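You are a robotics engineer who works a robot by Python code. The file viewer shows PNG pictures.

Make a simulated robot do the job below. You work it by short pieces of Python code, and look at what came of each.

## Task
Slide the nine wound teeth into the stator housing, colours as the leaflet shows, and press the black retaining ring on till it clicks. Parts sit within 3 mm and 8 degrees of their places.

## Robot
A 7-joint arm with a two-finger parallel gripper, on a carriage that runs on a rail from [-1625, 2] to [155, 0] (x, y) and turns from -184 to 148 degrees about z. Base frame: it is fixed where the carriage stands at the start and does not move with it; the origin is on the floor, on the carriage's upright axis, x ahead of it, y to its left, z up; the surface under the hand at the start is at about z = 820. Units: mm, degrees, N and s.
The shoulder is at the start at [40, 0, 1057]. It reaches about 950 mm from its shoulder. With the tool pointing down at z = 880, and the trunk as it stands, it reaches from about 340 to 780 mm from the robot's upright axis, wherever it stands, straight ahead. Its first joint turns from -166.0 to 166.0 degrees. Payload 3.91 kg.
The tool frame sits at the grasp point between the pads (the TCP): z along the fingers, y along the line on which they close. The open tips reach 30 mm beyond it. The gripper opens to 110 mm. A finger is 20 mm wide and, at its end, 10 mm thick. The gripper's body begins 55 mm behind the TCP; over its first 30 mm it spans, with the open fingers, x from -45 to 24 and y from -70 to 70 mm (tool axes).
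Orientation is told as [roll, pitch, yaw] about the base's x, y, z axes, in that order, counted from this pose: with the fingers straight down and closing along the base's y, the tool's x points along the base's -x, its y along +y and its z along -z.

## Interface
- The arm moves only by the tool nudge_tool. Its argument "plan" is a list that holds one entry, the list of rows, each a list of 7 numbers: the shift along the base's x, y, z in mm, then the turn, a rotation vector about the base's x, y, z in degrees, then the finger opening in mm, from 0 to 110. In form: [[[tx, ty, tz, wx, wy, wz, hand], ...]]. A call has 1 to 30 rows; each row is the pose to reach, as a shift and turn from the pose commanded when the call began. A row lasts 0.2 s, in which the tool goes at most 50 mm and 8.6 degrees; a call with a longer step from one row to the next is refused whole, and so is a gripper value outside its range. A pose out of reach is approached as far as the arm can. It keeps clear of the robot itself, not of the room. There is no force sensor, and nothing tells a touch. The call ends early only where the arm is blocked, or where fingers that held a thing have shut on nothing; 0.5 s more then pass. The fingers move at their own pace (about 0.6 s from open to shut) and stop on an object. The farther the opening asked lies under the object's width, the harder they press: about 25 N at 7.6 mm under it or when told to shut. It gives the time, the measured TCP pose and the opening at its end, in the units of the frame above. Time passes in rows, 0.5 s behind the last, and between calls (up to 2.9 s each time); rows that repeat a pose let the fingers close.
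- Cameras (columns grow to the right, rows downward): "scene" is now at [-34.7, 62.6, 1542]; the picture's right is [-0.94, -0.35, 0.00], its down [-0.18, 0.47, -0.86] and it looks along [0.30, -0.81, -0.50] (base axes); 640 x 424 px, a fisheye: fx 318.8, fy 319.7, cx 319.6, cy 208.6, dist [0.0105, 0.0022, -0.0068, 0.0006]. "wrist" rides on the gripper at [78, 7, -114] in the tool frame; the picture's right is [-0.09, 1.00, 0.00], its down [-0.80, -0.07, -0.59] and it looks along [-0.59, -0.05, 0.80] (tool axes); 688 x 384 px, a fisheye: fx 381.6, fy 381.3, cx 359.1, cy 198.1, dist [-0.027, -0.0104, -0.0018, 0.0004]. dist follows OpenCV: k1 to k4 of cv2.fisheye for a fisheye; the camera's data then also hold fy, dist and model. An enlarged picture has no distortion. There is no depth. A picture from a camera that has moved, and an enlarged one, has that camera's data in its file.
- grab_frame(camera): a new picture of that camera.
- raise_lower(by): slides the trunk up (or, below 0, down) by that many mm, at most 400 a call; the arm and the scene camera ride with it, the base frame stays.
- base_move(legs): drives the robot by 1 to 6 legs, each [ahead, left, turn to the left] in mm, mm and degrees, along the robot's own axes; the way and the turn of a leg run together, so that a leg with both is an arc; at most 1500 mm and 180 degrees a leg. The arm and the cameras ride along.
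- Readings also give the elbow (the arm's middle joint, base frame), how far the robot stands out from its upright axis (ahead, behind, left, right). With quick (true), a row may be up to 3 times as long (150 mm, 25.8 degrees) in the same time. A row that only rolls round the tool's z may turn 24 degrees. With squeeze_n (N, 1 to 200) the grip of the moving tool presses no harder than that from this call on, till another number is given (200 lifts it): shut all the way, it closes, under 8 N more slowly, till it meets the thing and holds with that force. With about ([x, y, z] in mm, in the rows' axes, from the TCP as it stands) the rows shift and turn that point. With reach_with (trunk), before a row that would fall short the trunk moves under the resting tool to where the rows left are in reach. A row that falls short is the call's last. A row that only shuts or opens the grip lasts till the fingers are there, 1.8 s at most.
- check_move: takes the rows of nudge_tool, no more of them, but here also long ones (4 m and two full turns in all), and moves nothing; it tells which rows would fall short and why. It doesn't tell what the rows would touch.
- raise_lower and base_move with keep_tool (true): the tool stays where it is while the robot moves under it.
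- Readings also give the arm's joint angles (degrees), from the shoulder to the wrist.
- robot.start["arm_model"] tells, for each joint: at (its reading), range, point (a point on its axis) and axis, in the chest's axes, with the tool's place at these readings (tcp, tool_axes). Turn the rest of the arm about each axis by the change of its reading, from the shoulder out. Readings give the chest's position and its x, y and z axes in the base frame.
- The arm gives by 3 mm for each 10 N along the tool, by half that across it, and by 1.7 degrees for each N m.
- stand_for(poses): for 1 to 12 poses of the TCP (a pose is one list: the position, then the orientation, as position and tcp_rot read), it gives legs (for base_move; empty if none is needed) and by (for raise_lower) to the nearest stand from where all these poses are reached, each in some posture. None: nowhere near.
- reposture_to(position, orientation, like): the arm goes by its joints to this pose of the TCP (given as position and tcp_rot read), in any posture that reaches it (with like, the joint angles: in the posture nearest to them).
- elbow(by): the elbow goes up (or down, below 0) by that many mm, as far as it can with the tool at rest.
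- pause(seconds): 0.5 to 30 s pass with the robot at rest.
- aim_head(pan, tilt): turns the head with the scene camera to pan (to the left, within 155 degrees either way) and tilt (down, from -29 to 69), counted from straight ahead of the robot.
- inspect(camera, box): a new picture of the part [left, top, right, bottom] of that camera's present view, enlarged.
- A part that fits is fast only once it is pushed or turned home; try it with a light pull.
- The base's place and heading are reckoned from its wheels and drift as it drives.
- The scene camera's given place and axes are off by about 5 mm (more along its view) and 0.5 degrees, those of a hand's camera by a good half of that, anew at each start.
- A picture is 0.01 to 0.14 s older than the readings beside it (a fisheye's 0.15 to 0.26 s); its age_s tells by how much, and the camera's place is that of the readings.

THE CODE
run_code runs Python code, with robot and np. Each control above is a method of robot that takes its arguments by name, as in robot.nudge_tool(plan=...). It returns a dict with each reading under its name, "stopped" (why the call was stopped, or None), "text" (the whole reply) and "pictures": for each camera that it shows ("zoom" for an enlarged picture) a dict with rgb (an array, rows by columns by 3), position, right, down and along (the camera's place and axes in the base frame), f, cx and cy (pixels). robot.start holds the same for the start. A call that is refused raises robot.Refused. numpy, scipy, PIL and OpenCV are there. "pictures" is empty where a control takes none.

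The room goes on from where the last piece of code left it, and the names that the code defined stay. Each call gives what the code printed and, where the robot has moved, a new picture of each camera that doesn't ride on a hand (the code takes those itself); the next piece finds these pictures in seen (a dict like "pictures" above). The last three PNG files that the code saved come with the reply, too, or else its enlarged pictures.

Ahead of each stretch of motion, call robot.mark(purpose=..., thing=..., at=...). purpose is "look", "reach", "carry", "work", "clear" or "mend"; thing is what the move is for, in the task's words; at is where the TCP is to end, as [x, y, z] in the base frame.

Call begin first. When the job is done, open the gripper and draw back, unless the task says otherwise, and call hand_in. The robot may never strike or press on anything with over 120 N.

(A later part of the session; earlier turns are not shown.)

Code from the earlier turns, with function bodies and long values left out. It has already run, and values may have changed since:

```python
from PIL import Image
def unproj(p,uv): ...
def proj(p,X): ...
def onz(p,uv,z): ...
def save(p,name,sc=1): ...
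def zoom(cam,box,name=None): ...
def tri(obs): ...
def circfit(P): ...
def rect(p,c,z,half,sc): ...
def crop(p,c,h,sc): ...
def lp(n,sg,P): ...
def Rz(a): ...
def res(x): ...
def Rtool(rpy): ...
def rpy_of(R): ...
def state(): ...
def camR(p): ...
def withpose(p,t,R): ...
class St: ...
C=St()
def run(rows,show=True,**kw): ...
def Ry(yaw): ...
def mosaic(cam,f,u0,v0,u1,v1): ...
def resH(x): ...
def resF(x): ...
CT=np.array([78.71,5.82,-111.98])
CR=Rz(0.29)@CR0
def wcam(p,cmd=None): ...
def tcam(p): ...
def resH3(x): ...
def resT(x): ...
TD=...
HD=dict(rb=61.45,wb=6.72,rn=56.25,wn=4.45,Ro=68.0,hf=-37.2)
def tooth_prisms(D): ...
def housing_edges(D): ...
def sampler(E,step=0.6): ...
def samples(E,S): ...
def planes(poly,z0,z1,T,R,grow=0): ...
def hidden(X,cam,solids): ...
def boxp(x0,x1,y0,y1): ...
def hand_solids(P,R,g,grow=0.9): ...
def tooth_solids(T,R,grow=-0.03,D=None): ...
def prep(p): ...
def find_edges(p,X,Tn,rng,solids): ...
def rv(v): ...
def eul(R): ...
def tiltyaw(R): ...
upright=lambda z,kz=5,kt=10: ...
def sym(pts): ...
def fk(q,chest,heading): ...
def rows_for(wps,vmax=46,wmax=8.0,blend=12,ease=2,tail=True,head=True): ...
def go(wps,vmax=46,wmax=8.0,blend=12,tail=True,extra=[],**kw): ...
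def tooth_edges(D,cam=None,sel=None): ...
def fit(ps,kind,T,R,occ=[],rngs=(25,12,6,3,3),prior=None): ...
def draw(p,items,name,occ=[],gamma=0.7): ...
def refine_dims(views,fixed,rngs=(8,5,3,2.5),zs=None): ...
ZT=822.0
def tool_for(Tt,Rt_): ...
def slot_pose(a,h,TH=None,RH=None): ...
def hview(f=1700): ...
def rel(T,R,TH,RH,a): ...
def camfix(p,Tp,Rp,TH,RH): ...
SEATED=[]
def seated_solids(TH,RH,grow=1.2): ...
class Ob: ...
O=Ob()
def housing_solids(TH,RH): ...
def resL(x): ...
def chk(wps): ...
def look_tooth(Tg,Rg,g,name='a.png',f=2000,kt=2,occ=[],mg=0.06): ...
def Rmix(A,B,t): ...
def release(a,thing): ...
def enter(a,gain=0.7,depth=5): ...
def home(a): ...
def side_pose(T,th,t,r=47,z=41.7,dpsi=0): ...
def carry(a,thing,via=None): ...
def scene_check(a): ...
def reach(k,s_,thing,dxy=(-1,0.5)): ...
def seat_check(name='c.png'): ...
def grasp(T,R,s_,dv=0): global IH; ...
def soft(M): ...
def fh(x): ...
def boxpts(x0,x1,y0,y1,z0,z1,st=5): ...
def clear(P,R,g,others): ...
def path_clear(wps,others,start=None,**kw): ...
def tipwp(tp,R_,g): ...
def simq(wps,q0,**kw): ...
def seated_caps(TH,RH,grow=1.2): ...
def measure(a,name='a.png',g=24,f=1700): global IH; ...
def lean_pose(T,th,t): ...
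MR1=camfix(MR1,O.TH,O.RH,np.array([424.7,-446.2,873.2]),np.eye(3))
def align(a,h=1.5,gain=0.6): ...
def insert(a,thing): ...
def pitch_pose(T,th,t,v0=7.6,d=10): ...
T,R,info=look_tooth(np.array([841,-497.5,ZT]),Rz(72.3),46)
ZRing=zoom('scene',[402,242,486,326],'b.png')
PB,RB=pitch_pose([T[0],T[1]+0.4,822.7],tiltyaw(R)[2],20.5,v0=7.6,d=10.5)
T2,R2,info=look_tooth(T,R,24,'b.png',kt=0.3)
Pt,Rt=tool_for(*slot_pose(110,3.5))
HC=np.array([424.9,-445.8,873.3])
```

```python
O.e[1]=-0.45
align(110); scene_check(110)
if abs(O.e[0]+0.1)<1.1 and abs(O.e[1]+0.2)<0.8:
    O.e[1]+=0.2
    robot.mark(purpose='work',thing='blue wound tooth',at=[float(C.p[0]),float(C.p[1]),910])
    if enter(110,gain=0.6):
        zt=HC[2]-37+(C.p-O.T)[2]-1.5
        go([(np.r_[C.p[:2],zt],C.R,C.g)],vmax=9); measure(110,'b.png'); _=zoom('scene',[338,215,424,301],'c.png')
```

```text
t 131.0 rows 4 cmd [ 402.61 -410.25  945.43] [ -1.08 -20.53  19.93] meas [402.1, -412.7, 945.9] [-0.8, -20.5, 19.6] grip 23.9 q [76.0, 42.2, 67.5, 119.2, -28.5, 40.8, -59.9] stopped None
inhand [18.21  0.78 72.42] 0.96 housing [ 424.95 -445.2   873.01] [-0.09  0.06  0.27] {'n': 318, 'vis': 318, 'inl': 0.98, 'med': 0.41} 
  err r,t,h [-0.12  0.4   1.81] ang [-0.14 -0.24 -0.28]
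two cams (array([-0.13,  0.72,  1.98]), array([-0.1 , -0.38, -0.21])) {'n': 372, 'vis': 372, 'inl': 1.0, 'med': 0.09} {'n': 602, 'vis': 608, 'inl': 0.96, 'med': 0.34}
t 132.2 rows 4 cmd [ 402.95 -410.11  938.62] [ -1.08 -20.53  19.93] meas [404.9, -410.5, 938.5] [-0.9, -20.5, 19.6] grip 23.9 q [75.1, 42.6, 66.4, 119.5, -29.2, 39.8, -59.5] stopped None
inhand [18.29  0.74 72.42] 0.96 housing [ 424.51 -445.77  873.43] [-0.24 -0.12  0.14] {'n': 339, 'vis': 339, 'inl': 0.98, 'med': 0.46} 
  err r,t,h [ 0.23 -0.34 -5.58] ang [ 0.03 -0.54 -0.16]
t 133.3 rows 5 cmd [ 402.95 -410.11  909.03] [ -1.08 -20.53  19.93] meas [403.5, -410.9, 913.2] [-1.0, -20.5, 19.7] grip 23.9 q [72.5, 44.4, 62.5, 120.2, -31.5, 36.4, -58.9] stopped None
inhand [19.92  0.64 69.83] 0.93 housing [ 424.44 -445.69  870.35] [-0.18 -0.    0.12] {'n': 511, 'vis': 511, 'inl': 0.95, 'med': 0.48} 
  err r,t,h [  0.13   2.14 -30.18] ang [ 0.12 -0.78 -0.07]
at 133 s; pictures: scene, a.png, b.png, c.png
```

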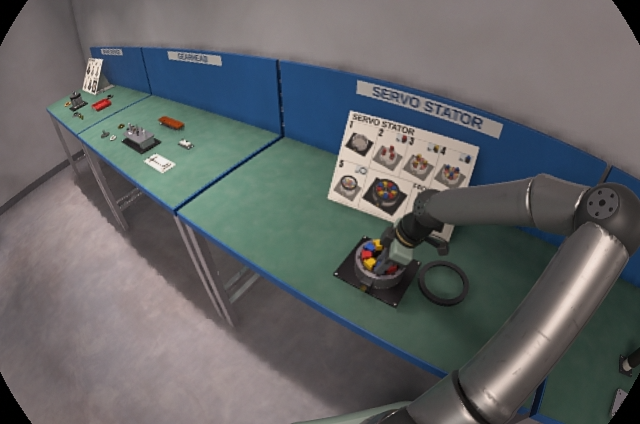

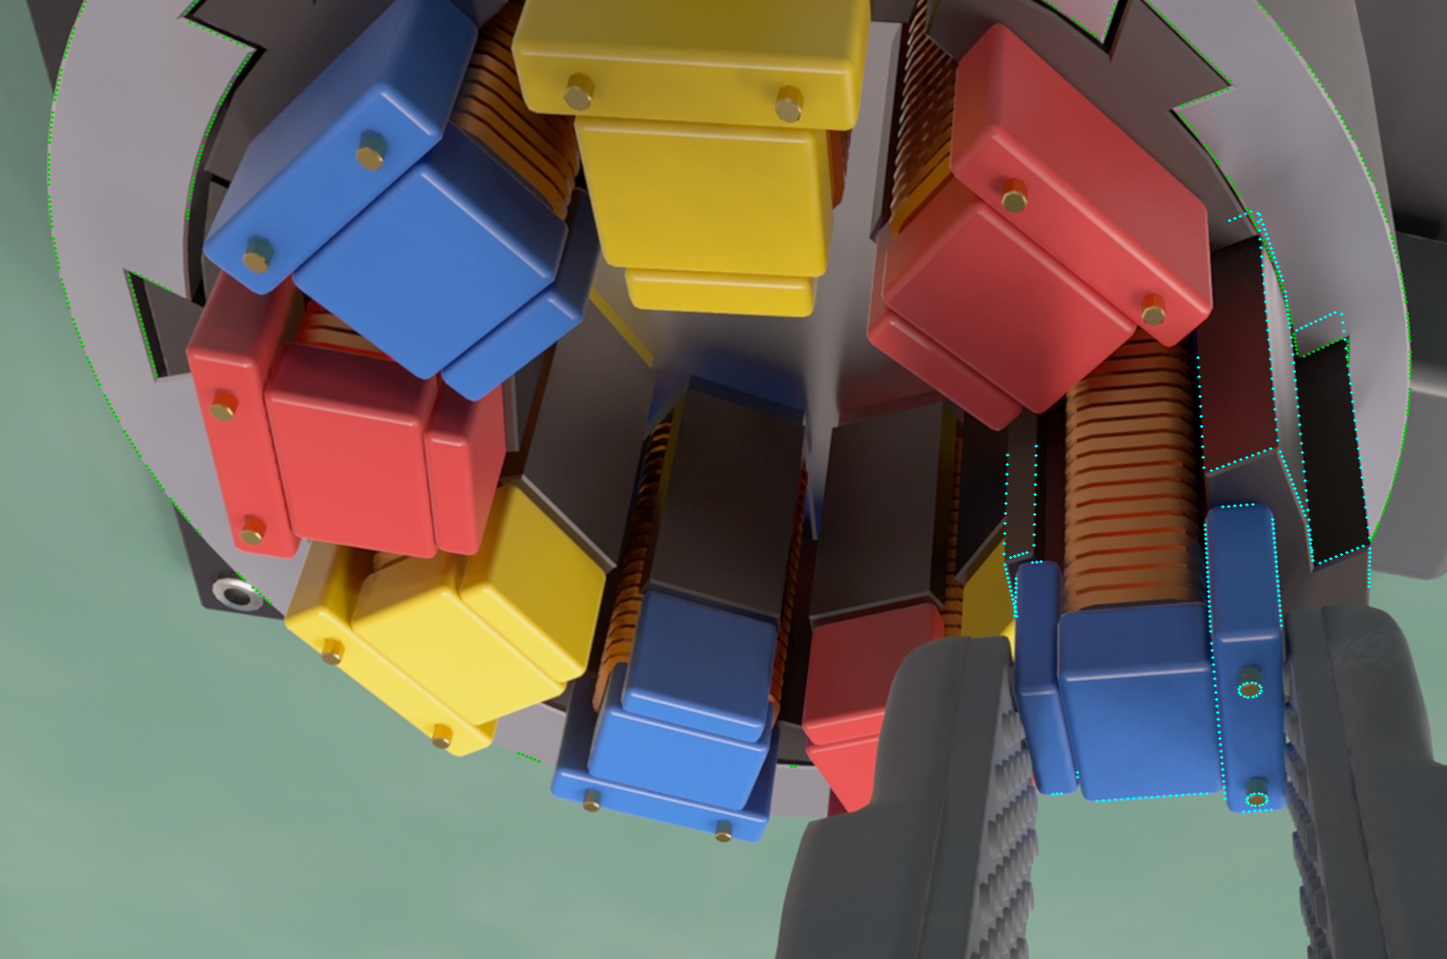

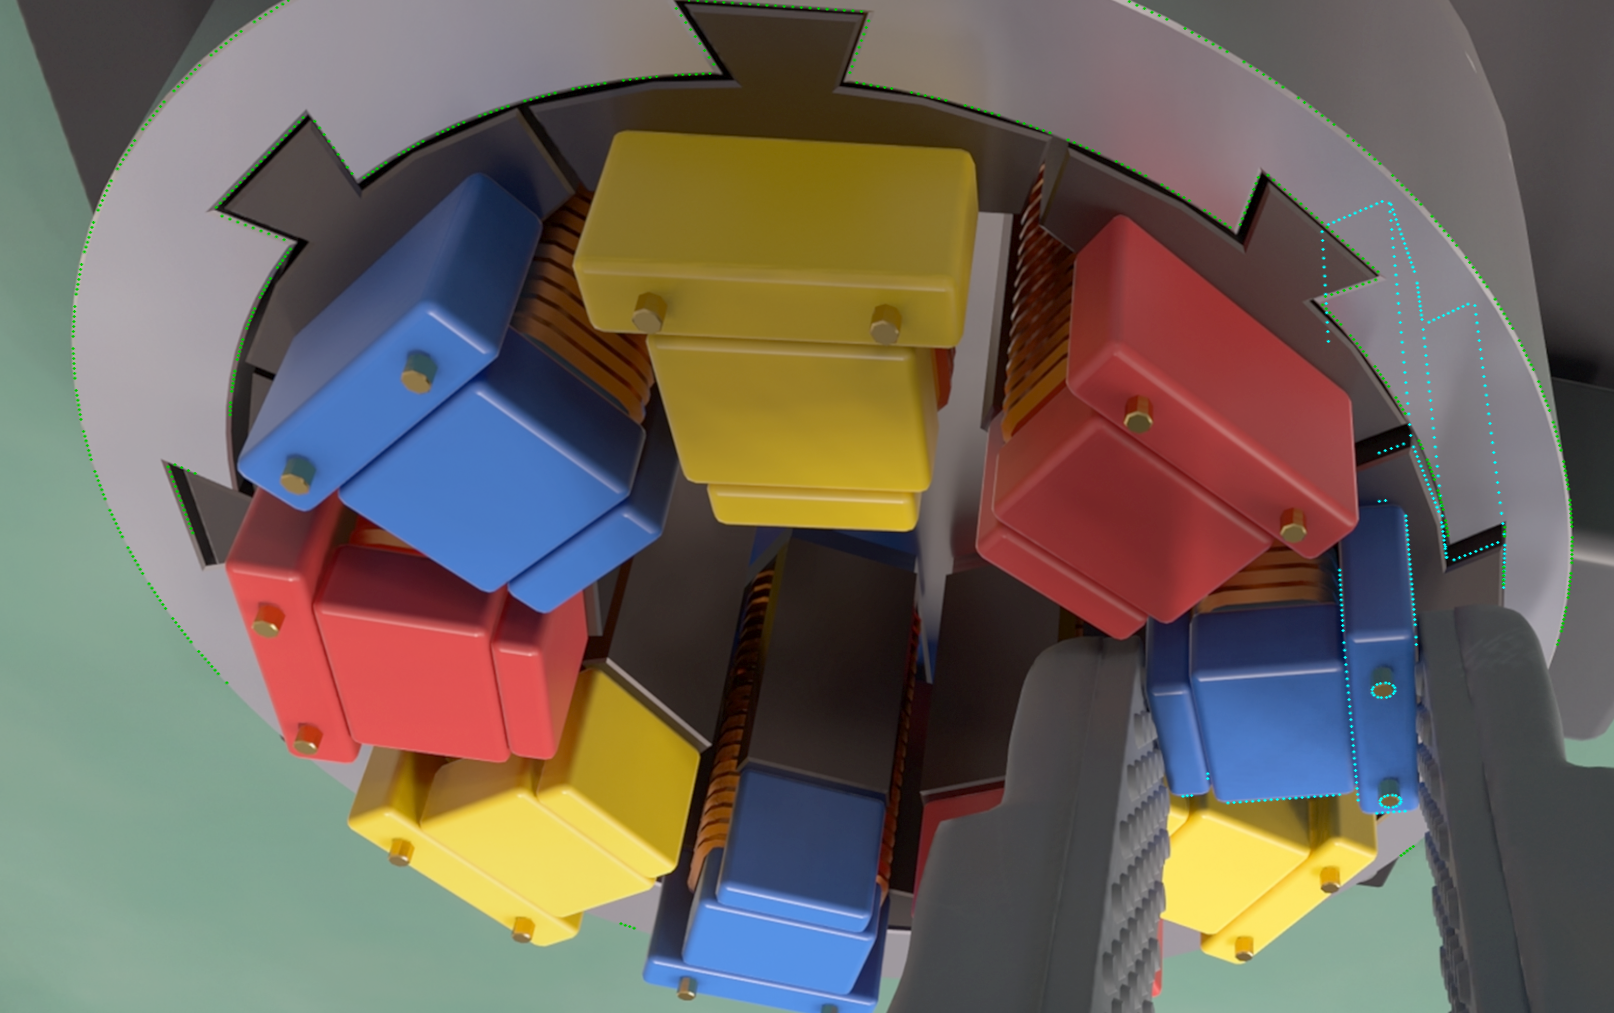

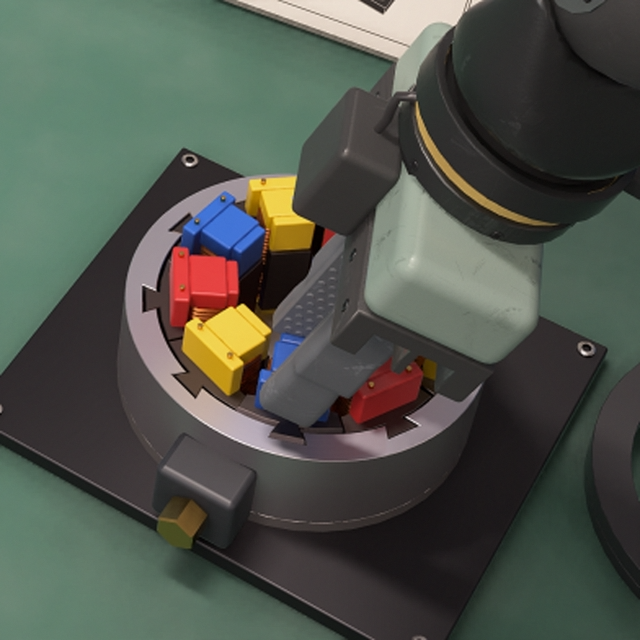

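```python
def ring_edges(D,cam=None,n=72):
    E=[];an=np.radians(np.arange(n+1)*360/n)
    for r_,z_,kind,w in ((D['Ro'],0,'top',1),(D['Ri'],0,'top',1),(D['Ro'],-D['H'],'out',0.7),(D['Ri'],-D['Ht'],'in',0.5)):
        P=np.c_[r_*np.cos(an),r_*np.sin(an),np.full(n+1,z_)]
        for i in range(n):
            ww=w
            if kind!='top' and cam is not None:
                m=(P[i]+P[i+1])/2; v=cam-m; c=(m[:2]@v[:2])/r_/np.linalg.norm(v)
                if (kind=='out' and c<0.12) or (kind=='in' and c>-0.12): ww=0
            E.append((P[i],P[i+1],ww))
    return E
RD=dict(Ro=72,Ri=58,H=14,Ht=8)
ZR=withpose(ZRing,ZRing['position']-(np.array([423.5,-439.9,877.3])-np.array([424.7,-446.2,873.2])),camR(ZRing))
for p_,pts in ((ZR,[[119,245],[160,165],[245,142],[380,180],[477,320],[430,410],[335,433],[200,385]]),(MR1,[[456,330],[520,218],[670,187],[900,245],[1074,490],[1000,607],[650,573],[500,445]])):
    for z_ in (832,836,840): print(z_,circfit(onz(p_,pts,z_)))
c,_,_=circfit(onz(MR1,pts,836)); ims=[]
for p_ in (ZR,MR1):
    Tr=np.r_[c,836]
    Tr,Rr,ir=fit(p_,[e for e in ring_edges(RD) if e[2]==1],Tr,np.eye(3),[],rngs=(15,8,4,3),prior=upright(836,0.01,1)); print(Tr,tiltyaw(Rr),ir)
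    ims.append(draw(p_,[(ring_edges(RD,p_['position']-Tr,36)[::2],Tr,Rr)],None,gamma=0.5))
Image.fromarray(ims[0][120:470,90:500]).resize((1230,1050),Image.LANCZOS).save('a.png');Image.fromarray(ims[1][140:640,440:]).resize((1320,1000),Image.LANCZOS).save('b.png')
```

```text
832 (array([ 248.39, -503.16]), np.float64(73.27495720947333), np.float64(0.9880838117994271))
836 (array([ 248.47, -499.79]), np.float64(72.84850612721188), np.float64(0.9823332876510152))
840 (array([ 248.54, -496.41]), np.float64(72.42205504495152), np.float64(0.9765827635026394))
832 (array([ 246.44, -502.22]), np.float64(74.01807872017976), np.float64(0.9818597768358883))
836 (array([ 250.55, -500.01]), np.float64(72.71516720751744), np.float64(0.9645764802523716))
840 (array([ 254.67, -497.79]), np.float64(71.41225569485864), np.float64(0.9472931836688471))
[ 248.56 -498.52  837.64] [ 0.07  0.38 -0.38] {'n': 1296, 'vis': 1296, 'inl': 1.0, 'med': 0.45}
[ 249.38 -500.09  835.67] [ 0.22 -0.15 -0.33] {'n': 1242, 'vis': 1296, 'inl': 0.86, 'med': 0.61}
at 133 s; pictures: a.png, b.png
```

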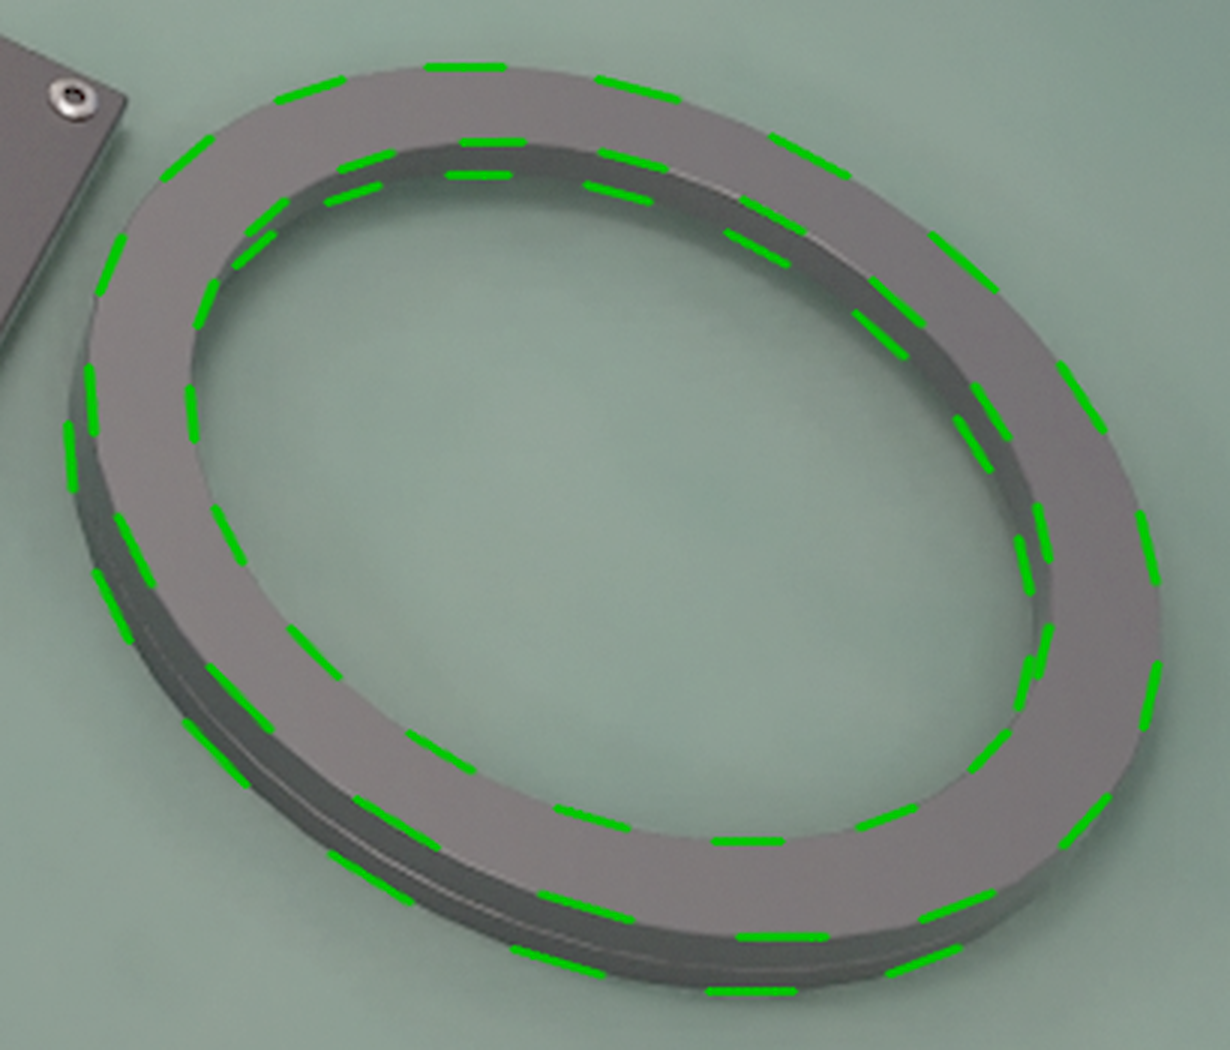

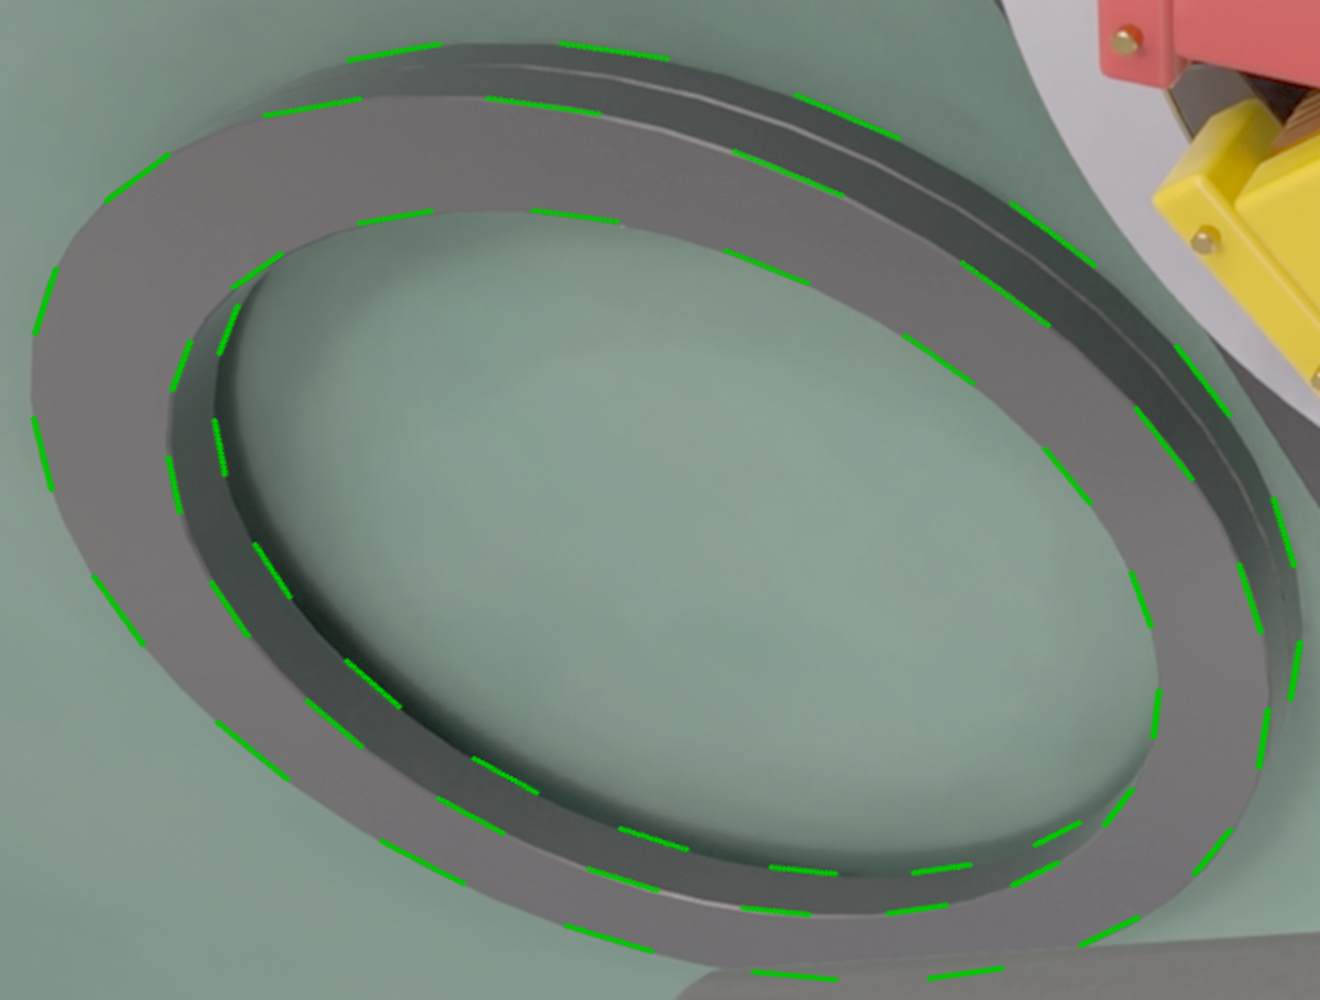

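```python
release(110,'blue wound tooth')
MF=hview(1700); MF['g']=40; FH=(O.TH.copy(),O.RH.copy())
RC=np.array([249.3,-500,835.7])
Pg=RC+[0,64.6,30-6]
robot.mark(purpose='reach',thing='black retaining ring',at=[float(v) for v in Pg])
wps=[(C.p+[-20,-2,10],Rmix(C.R,Ry(0),0.1),40),((285,-430,940),Rmix(C.R,Ry(0),0.8),38),(Pg+[0,0,42],Ry(0),36),(Pg+[0,0,20],Ry(0),36)]
path_clear(wps,{'H':(425,-446,70,892)},blend=25); chk(wps)
r=go(wps,blend=25)
def ring_fit(M,Tr,Rr,occ,rngs=(25,14,8,5,4),prior=None):
    E=[e for e in ring_edges(RD,Rr.T@(M['position']-Tr)) if e[2]>0]
    pr=lambda T,R:[3*tiltyaw(R)[2]]+(list(prior(T,R)) if prior else [])
    Tr,Rr,ir=fit(M,[e for e in E if e[2]==1],Tr,Rr,occ,rngs=rngs,prior=pr)
    return Tr,Rr,ir,E
MRg=wcam(mosaic('wrist',1100,-1.05,-0.6,0.25,0.17)); hs=hand_solids(C.p,C.R,36)
Tr,Rr,ir,E=ring_fit(MRg,RC,np.eye(3),hs); print(Tr,tiltyaw(Rr),ir); draw(MRg,[(E[::2],Tr,Rr)],'a.png',hs)
save(MF,'b.png')
seat_check()
```

```text
t 134.7 rows 4 cmd [ 402.95 -410.11  932.  ] [ -1.08 -20.53  19.93] meas [403.6, -410.4, 930.7] [-1.0, -20.5, 19.9] grip 39.5 q [74.5, 43.0, 65.3, 119.8, -29.6, 38.7, -59.8] stopped None
10 [(('fing', 'H'), (14.3, 0)), (('fing', 'table'), (27.7, 9)), (('body', 'H'), (73.1, 9)), (('body', 'table'), (110.7, 9)), (('wrist', 'H'), (113.7, 9)), (('cam', 'H'), (132.2, 0)), (('cam', 'table'), (155.3, 9))]
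every row is in reach
t 136.9 rows 10 cmd [ 249.3 -435.4  879.7] [0. 0. 0.] meas [248.2, -436.9, 879.5] [-0.1, -0.2, -0.2] grip 36.7 q [73.4, 35.2, 45.7, 124.2, -42.6, 37.3, -42.6] stopped None
[ 249.64 -499.74  834.51] [ 0.62 -0.26  0.09] {'n': 1007, 'vis': 1008, 'inl': 0.82, 'med': 0.77}
[ 424.93 -445.72  873.43] {'n': 523, 'vis': 523, 'inl': 1.0, 'med': 0.11}
270 (array([  0.01,  -0.16, -34.49]), array([-0.13,  0.49, -1.09])) {'n': 369, 'vis': 373, 'inl': 0.94, 'med': 0.39}
30 (array([  1.09,  -0.16, -33.2 ]), array([-2.3 ,  0.38,  1.93])) {'n': 258, 'vis': 264, 'inl': 0.86, 'med': 0.7}
150 (array([  0.61,   0.28, -33.6 ]), array([-1.15, -0.65, -0.46])) {'n': 286, 'vis': 286, 'inl': 0.92, 'med': 0.36}
70 (array([ -0.52,  -0.13, -32.76]), array([0.43, 0.83, 3.22])) {'n': 323, 'vis': 328, 'inl': 0.92, 'med': 0.31}
310 (array([  0.15,   0.15, -33.34]), array([-0.23, -0.26,  0.56])) {'n': 375, 'vis': 387, 'inl': 0.94, 'med': 0.27}
190 (array([  0.63,   1.89, -32.48]), array([-0.6 , -3.22,  0.5 ])) {'n': 275, 'vis': 275, 'inl': 0.94, 'med': 0.54}
230 (array([ -1.11,   0.67, -33.92]), array([ 1.46, -0.85,  0.14])) {'n': 248, 'vis': 268, 'inl': 0.9, 'med': 0.42}
350 (array([ -0.38,   0.4 , -34.53]), array([ 0.02, -1.  ,  1.26])) {'n': 255, 'vis': 257, 'inl': 0.97, 'med': 0.35}
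110 (array([ -0.15,  -0.65, -33.52]), array([0.29, 0.74, 0.4 ])) {'n': 252, 'vis': 252, 'inl': 1.0, 'med': 0.33}
at 137 s; pictures: scene, a.png, b.png, c.png
```

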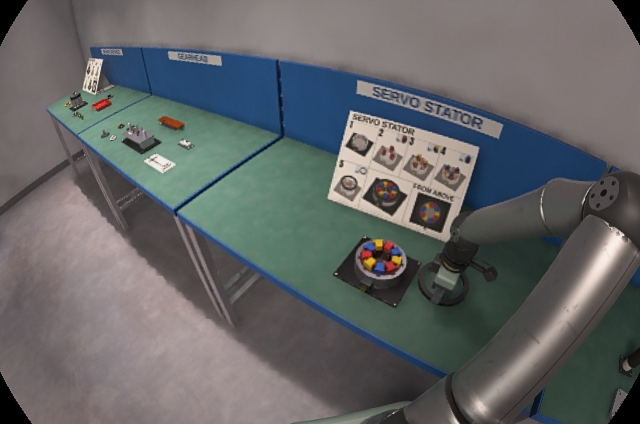

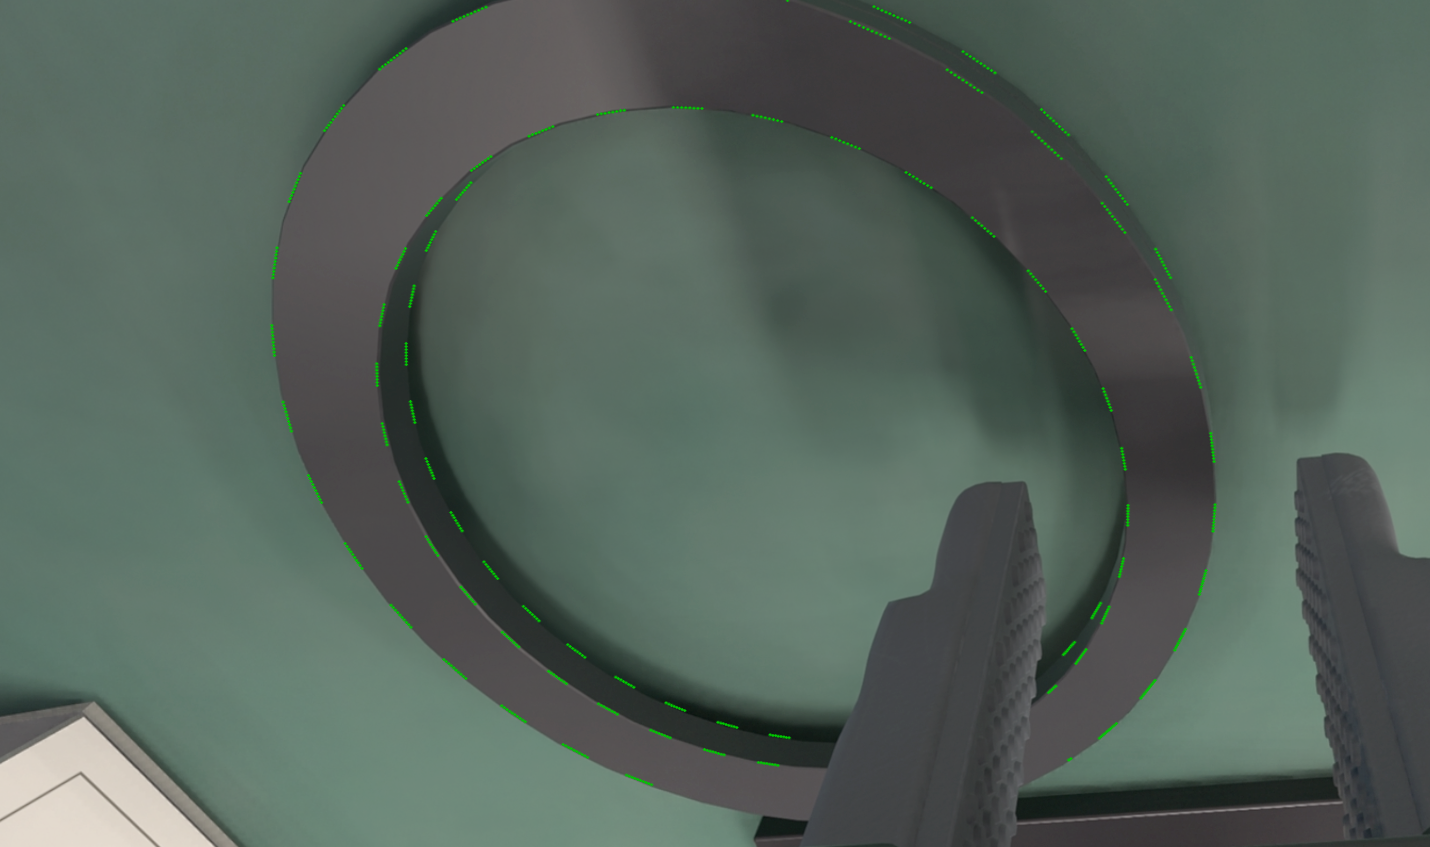

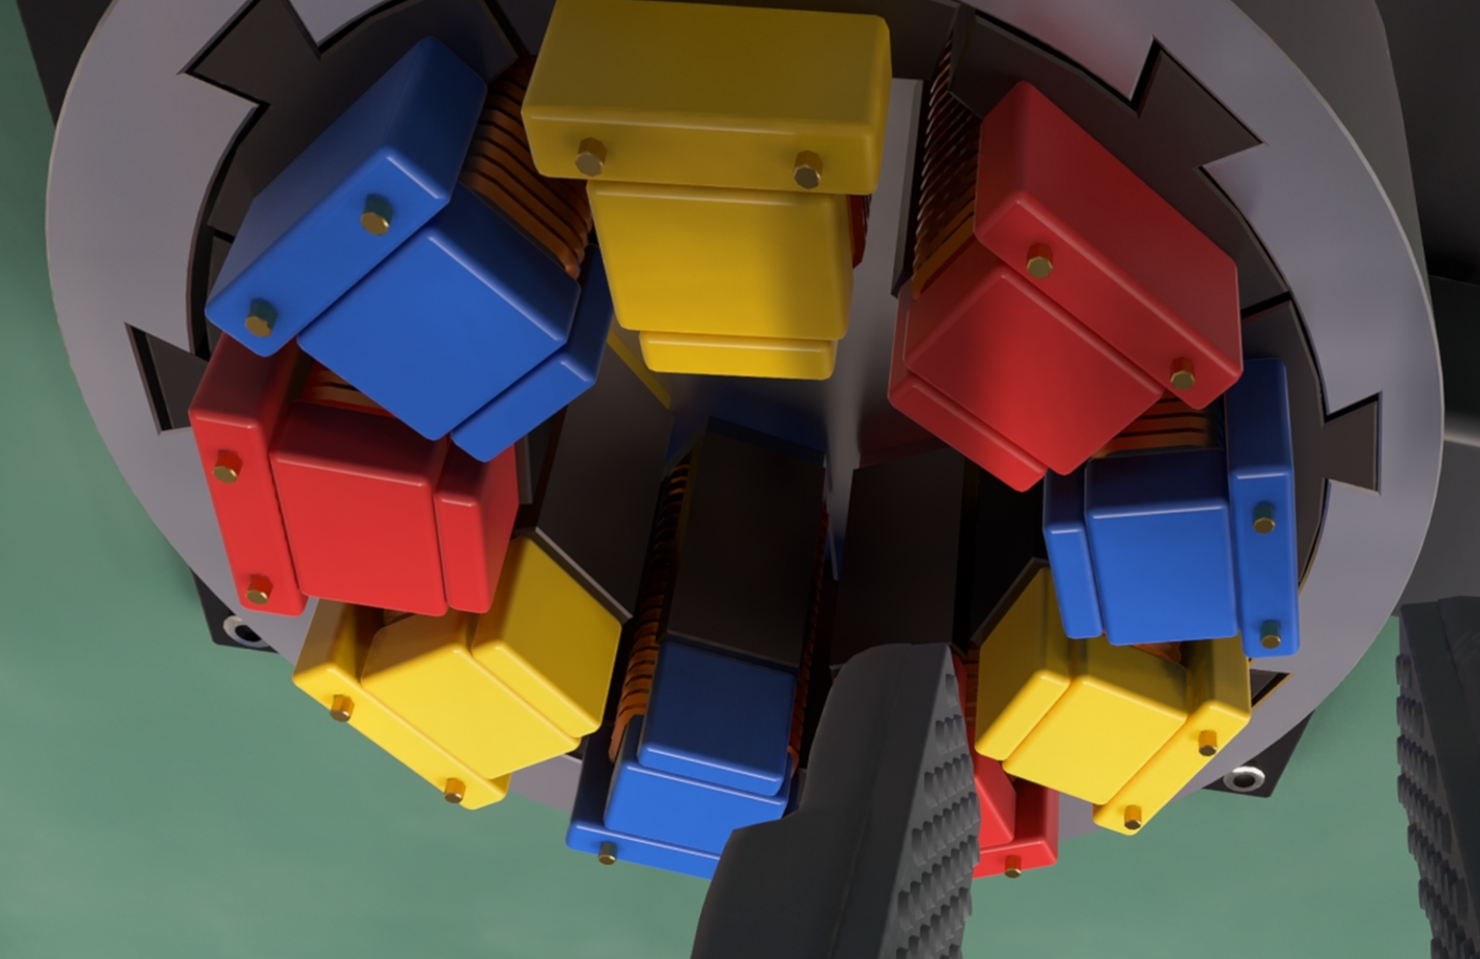

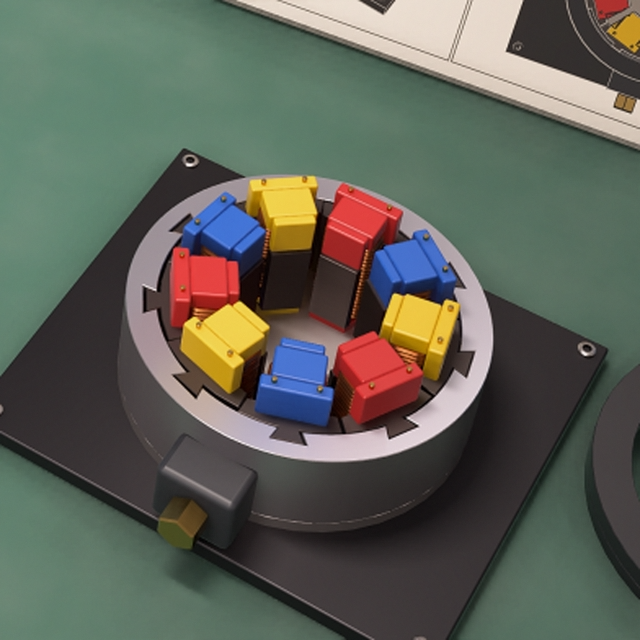

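```python
def scene_view(box=[338,215,424,301]):
    Z=zoom('scene',box); Z['rs']=0.5
    return withpose(Z,Z['position']-(np.array([423.5,-439.9,877.3])-HC),camR(Z))
hsF=hand_solids(*MF['cmd'],40); best=None
for dz in (4,8,12,16):
    o=fit(soft(MF),'housing',HC+[0,0,dz],np.eye(3),hsF+seated_caps(HC+[0,0,dz],np.eye(3),2.5),rngs=(22,14,8,6),prior=upright(873+dz,0.3,3))
    if best is None or o[2]['inl']>best[2]['inl']: best=o
THf,RHf,ih=fit(soft(MF),'housing',best[0],best[1],hsF+seated_caps(best[0],best[1]),rngs=(8,5,5)); print(THf,tiltyaw(RHf),ih)
MF0=camfix(MF,THf,RHf,np.zeros(3),np.eye(3)); A=RHf.T; hsF0=hand_solids(A@(MF['cmd'][0]-THf),A@MF['cmd'][1],39)
Z=scene_view(); Tq,Rq,iq=fit(Z,'housing',HC,np.eye(3),seated_caps(HC,np.eye(3),1.5),rngs=(10,5,3,3)); print(Tq,tiltyaw(Rq),iq)
Z0=camfix(Z,Tq,Rq,np.zeros(3),np.eye(3))
SP={}
for a in SEATED:
    o=housing_solids(np.zeros(3),np.eye(3))+[s_ for b in SEATED if b!=a for s_ in tooth_solids(*slot_pose(b,-37.2,np.zeros(3),np.eye(3)),1)]
    MF0['occ']=o+hsF0; Z0['occ']=o
    T0,R0_=slot_pose(a,-37.2,np.zeros(3),np.eye(3))
    T1,R1_,i1=fit([MF0,Z0],'tooth',T0,R0_,rngs=(20,12,6),prior=upright(-37.2,30,30))
    T1,R1_,i1=fit([MF0,Z0],'tooth',T1,R1_,rngs=(8,4,3),prior=upright(-37.2,1,5)); SP[a]=(T1,R1_)
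    print(a,'offset r,t,z',R0_.T@(T1-T0),'tilt,yaw',tiltyaw(R0_.T@R1_),i1)
draw(MF0,[('tooth',*SP[a]) for a in SP],'a.png',hsF0+housing_solids(np.zeros(3),np.eye(3)));
```

```text
[ 424.79 -445.68  874.56] [ 0.08  0.02 -0.05] {'n': 526, 'vis': 526, 'inl': 0.99, 'med': 0.36}
[ 424.97 -446.1   873.08] [ 0.05  0.34 -0.17] {'n': 1001, 'vis': 1001, 'inl': 1.0, 'med': 0.18}
270 offset r,t,z [-0.75  0.29  0.03] tilt,yaw [ 0.08 -0.02 -0.24] {'n': 586, 'vis': 592, 'inl': 0.88, 'med': 0.46}
30 offset r,t,z [-0.63 -0.    0.15] tilt,yaw [-0.08 -0.13 -0.02] {'n': 375, 'vis': 377, 'inl': 0.93, 'med': 0.26}
150 offset r,t,z [-0.02 -0.56  0.29] tilt,yaw [0.17 0.14 0.36] {'n': 616, 'vis': 618, 'inl': 0.95, 'med': 0.43}
70 offset r,t,z [-0.67 -1.27  0.22] tilt,yaw [-0.01  0.17  2.83] {'n': 517, 'vis': 522, 'inl': 0.95, 'med': 0.4}
310 offset r,t,z [ 0.22 -0.34  0.22] tilt,yaw [-0.   -0.02 -0.29] {'n': 606, 'vis': 616, 'inl': 0.94, 'med': 0.29}
190 offset r,t,z [ 0.07 -0.15  0.29] tilt,yaw [0.19 0.   0.08] {'n': 450, 'vis': 453, 'inl': 0.93, 'med': 0.5}
230 offset r,t,z [-0.1   0.08  0.06] tilt,yaw [ 0.18 -0.19 -0.03] {'n': 490, 'vis': 517, 'inl': 0.88, 'med': 0.39}
350 offset r,t,z [-0.68 -0.11  0.16] tilt,yaw [-0.06  0.1   0.23] {'n': 554, 'vis': 554, 'inl': 0.95, 'med': 0.41}
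110 offset r,t,z [ 0.06 -0.48  0.24] tilt,yaw [ 0.04  0.18 -0.29] {'n': 477, 'vis': 477, 'inl': 0.94, 'med': 0.51}
at 137 s; pictures: a.png
```

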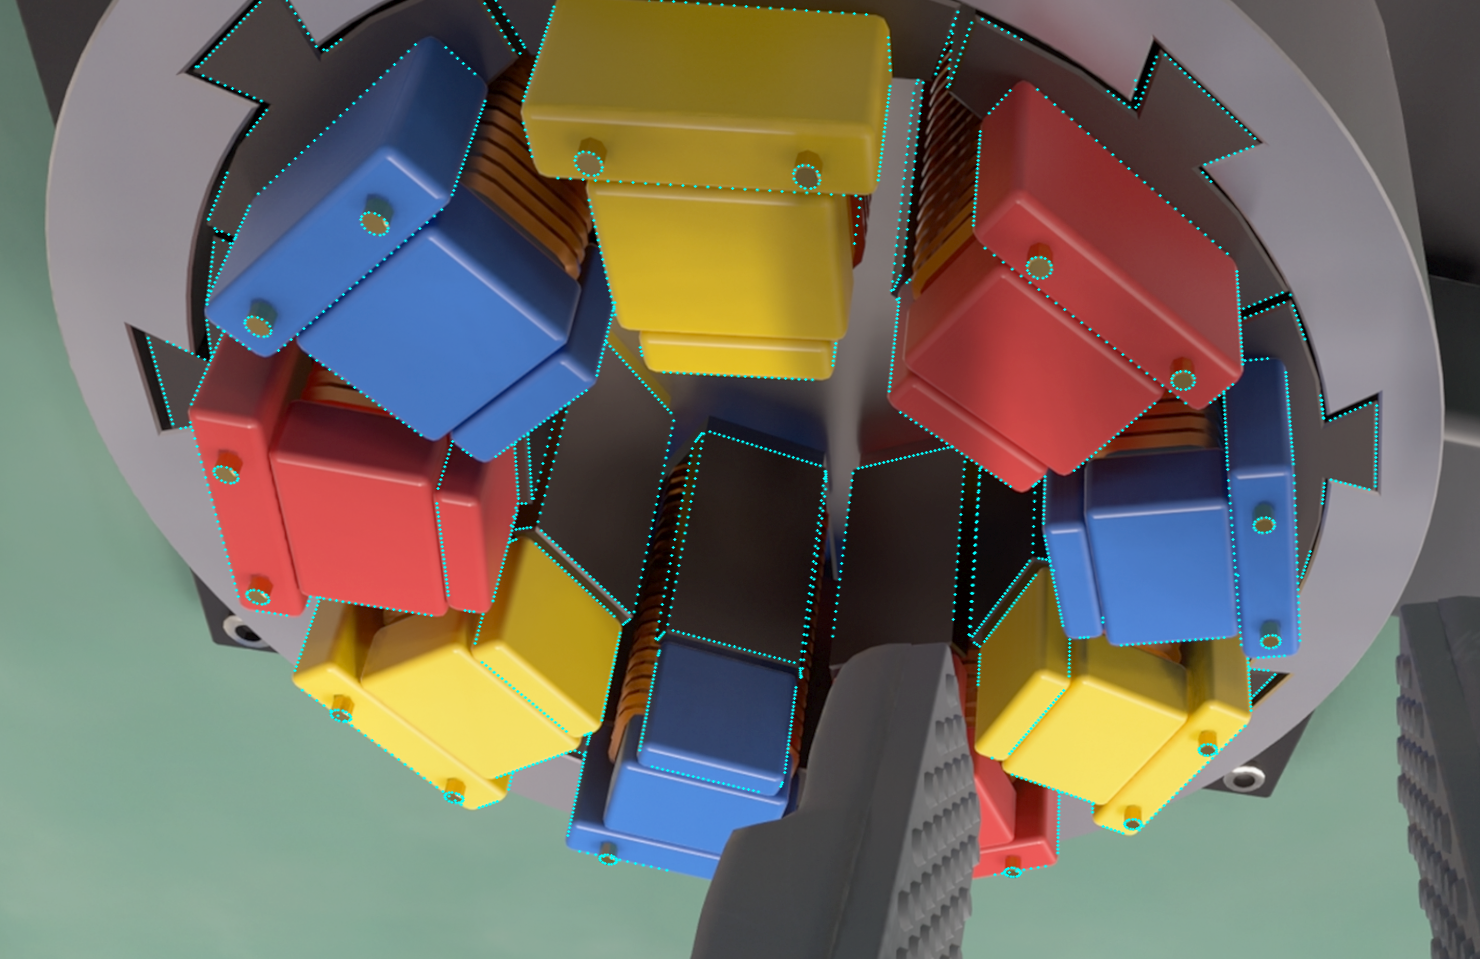

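```python
Tr,Rr,ir,E=ring_fit(soft(MRg),Tr,Rr,hs,rngs=(8,5,5),prior=upright(835,0,8)); print(Tr,tiltyaw(Rr),ir)
Pg=np.array([Tr[0],Tr[1]+64.55,858.5])
r=go([(Pg+[0,0,11],Ry(0),32),(Pg,Ry(0),24)],vmax=10,blend=4,extra=[0])
MRg=wcam(mosaic('wrist',800,-1.25,-0.65,0.25,0.17)); hs=hand_solids(C.p,C.R,15)
Tr,Rr,ir,E=ring_fit(MRg,Tr,np.eye(3),hs,rngs=(16,10,6,5,5)); print(Tr,tiltyaw(Rr),ir); draw(MRg,[(E[::2],Tr,Rr)],'a.png',hs)
IR=[C.R.T@(Tr-C.p),C.R.T@Rr]; print(IR[0])
```

```text
[ 249.59 -499.76  834.33] [ 0.33 -0.2   0.06] {'n': 995, 'vis': 995, 'inl': 0.97, 'med': 0.51}
t 138.5 rows 5 cmd [ 249.59 -435.21  858.5 ] [-0.  0.  0.] meas [249.3, -436.9, 857.4] [0.3, 0.0, -0.1] grip 14.0 q [70.4, 37.7, 42.4, 123.9, -45.3, 35.5, -40.2] stopped None
[ 249.49 -500.    837.56] [ 0.04  0.13 -0.1 ] {'n': 798, 'vis': 798, 'inl': 0.78, 'med': 0.74}
[  0.09 -64.78  20.94]
at 139 s; pictures: scene, a.png
```

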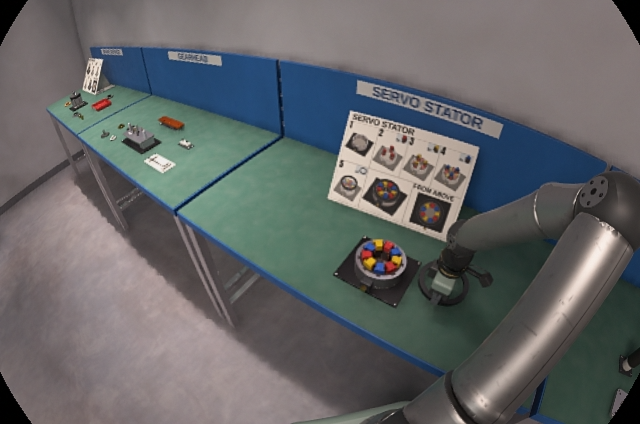

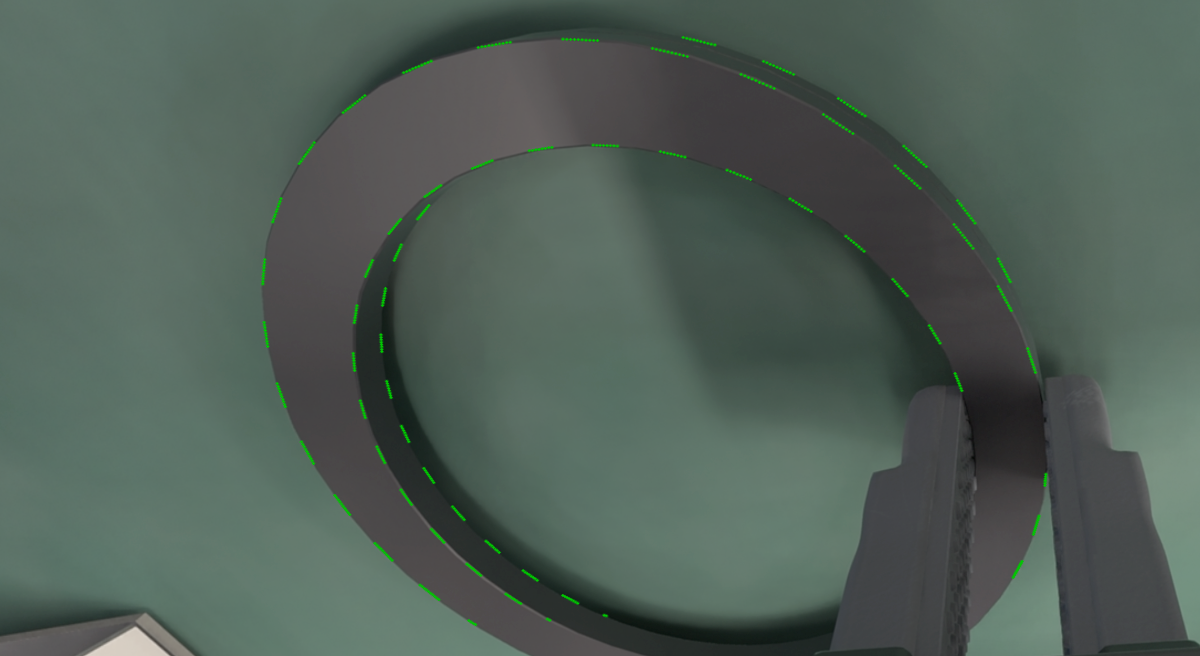

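```python
def ring_tool(Tt,Rt_):
    Rr=Rt_@IR[1].T; Rr=Rz(-rpy_of(Rr)[2])@Rr; return Tt-Rr@IR[0],Rr
def ring_target(al,hfar,gap,TH,RH,dx=0):
    A=rv([al,0,0]); far=np.array([dx,-68-gap,hfar]); return TH+RH@(far-A@[0,-68.4,-14]),RH@A
def ring_solids(T,R,grow=0.5):
    o=[];pol=lambda r,b:[r*np.cos(np.radians(b)),r*np.sin(np.radians(b))]
    for k in range(24):
        o.append(planes(np.array([pol(58.2,-7.5),pol(72.4,-7.5),pol(72.4,7.5),pol(58.2,7.5)]),-8,0,T,R@Rz(15*k),grow))
        o.append(planes(np.array([pol(68.5,-7.5),pol(72.4,-7.5),pol(72.4,7.5),pol(68.5,7.5)]),-14,-7,T,R@Rz(15*k),grow))
    return o
def stator_edges(cam):
    E=[]
    for a,(T1,R1_) in SP.items():
        for p0,p1,w in tooth_edges(TD,R1_.T@(cam-T1)):
            if w>0.3 and max(p0[2],p1[2])>45: E.append((T1+R1_@p0,T1+R1_@p1,w))
    return E
def stator_fit(M,TH,RH,occ,rngs):
    own=[s_ for T1,R1_ in SP.values() for s_ in tooth_solids(TH+RH@T1,RH@R1_,-0.35)[:3]]
    E=stator_edges(RH.T@(M['position']-TH))+housing_edges(HD)
    # split into short visible pieces once, at the first guess
    X,Tn,w=samples(E,sampler(E,1.0)); vis=~hidden(TH+X@RH.T,M['position'],own)
    E2=[(x-0.3*t,x+0.3*t,k) for x,t,k in zip(X[vis],Tn[vis],w[vis])]
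    return (*fit(M,E2,TH,RH,occ,rngs=rngs,prior=upright(TH[2],0.3,4)),E2)
def ring_rel(Tr,Rr,TH,RH):
    c=RH.T@(Tr+Rr@[0,0,-14]-TH); A=RH.T@Rr
    return 'skirt centre',c,'tilt',tiltyaw(A)[:2],'far',c+A@[0,-68.4,0],'near',c+A@[0,68.4,0]
def ring_measure(g,guess=None,name='a.png',f=1100):
    global IR
    cam=dict(position=C.p+C.R@CT,right=(C.R@CR)[:,0],down=(C.R@CR)[:,1],along=(C.R@CR)[:,2],f=1,cx=0,cy=0)
    Tr,Rr=guess or (C.p+C.R@IR[0],C.R@IR[1])
    an=np.radians(np.arange(0,360,10)); cc=np.c_[78*np.cos(an),78*np.sin(an),0*an]
    uv=proj(cam,np.vstack([HC+cc,Tr+cc@Rr.T])); lo=np.maximum(uv.min(0),[-1.2,-0.6]); hi=np.minimum(uv.max(0),[1.0,0.18])
    M=wcam(mosaic('wrist',f,lo[0],lo[1],hi[0],hi[1])); hs=hand_solids(C.p,C.R,g); Ms=soft(M)
    Tr,Rr,ir,E=ring_fit(Ms,Tr,Rr,hs+seated_caps(O.TH,O.RH,2),rngs=(20,12,8,5,4))
    TH,RH,ih,E2=stator_fit(Ms,O.TH,O.RH,hs+ring_solids(Tr,Rr,1),(16,10,6))
    TH,RH,ih,E2=stator_fit(M,TH,RH,hs+ring_solids(Tr,Rr,1),(8,5,4))
    Tr,Rr,ir,E=ring_fit(Ms,Tr,Rr,hs+seated_caps(TH,RH,1),rngs=(6,4,4))
    O.M,O.Tr,O.Rr,O.TH,O.RH=M,Tr,Rr,TH,RH
    if guess is None: IR=[C.R.T@(Tr-C.p),C.R.T@Rr]; print('inhand',IR[0],np.degrees(IR[1][:2,2]))
    print('housing',TH,tiltyaw(RH),ih,'ring',ir); print(*ring_rel(Tr,Rr,TH,RH))
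    im=dict(M); im['rgb']=draw(M,[(E2[::2],TH,RH)],None,hs+ring_solids(Tr,Rr)); draw(im,[(E[::2],Tr,Rr)],name,hs+seated_caps(TH,RH,0),gamma=1)
Pt,Rt=ring_tool(*ring_target(5.5,32,1.2,HC,np.eye(3))); print(Pt,rpy_of(Rt))
robot.mark(purpose='carry',thing='black retaining ring',at=[float(Pt[0]),float(Pt[1]),922])
r=go([(C.p+[0,0,40],C.R,0,30),(np.r_[C.p[:2]+[18,6],Pt[2]],Rmix(C.R,Rt,0.3),0,34),(Pt+[0,0,6],Rt,0,34),(Pt,Rt,0)],blend=25)
O.TH,O.RH=HC.copy(),np.eye(3)
ring_measure(15)
Z=scene_view(); save(Z,'c.png')
```

```text
[ 424.97 -385.84  952.99] [ 5.63 -0.05 -0.  ]
t 141.1 rows 12 cmd [ 424.97 -385.84  952.99] [ 5.63 -0.05 -0.  ] meas [424.4, -386.8, 952.0] [5.3, -0.1, -0.3] grip 14.0 q [55.4, 33.3, 55.3, 115.1, -29.7, 52.8, -29.4] stopped None
inhand [ -0.18 -64.73  20.96] [-0.43  0.02]
housing [ 425.57 -445.6   872.26] [ 0.1  -0.19 -0.04] {'n': 1833, 'vis': 1838, 'inl': 0.91, 'med': 0.61} ring {'n': 755, 'vis': 755, 'inl': 0.97, 'med': 0.4}
skirt centre [-0.56 -1.1  39.58] tilt [ 0.29 -5.41] far [ -0.55 -69.2   33.12] near [-0.57 66.99 46.05]
at 141 s; pictures: scene, a.png, c.png
```

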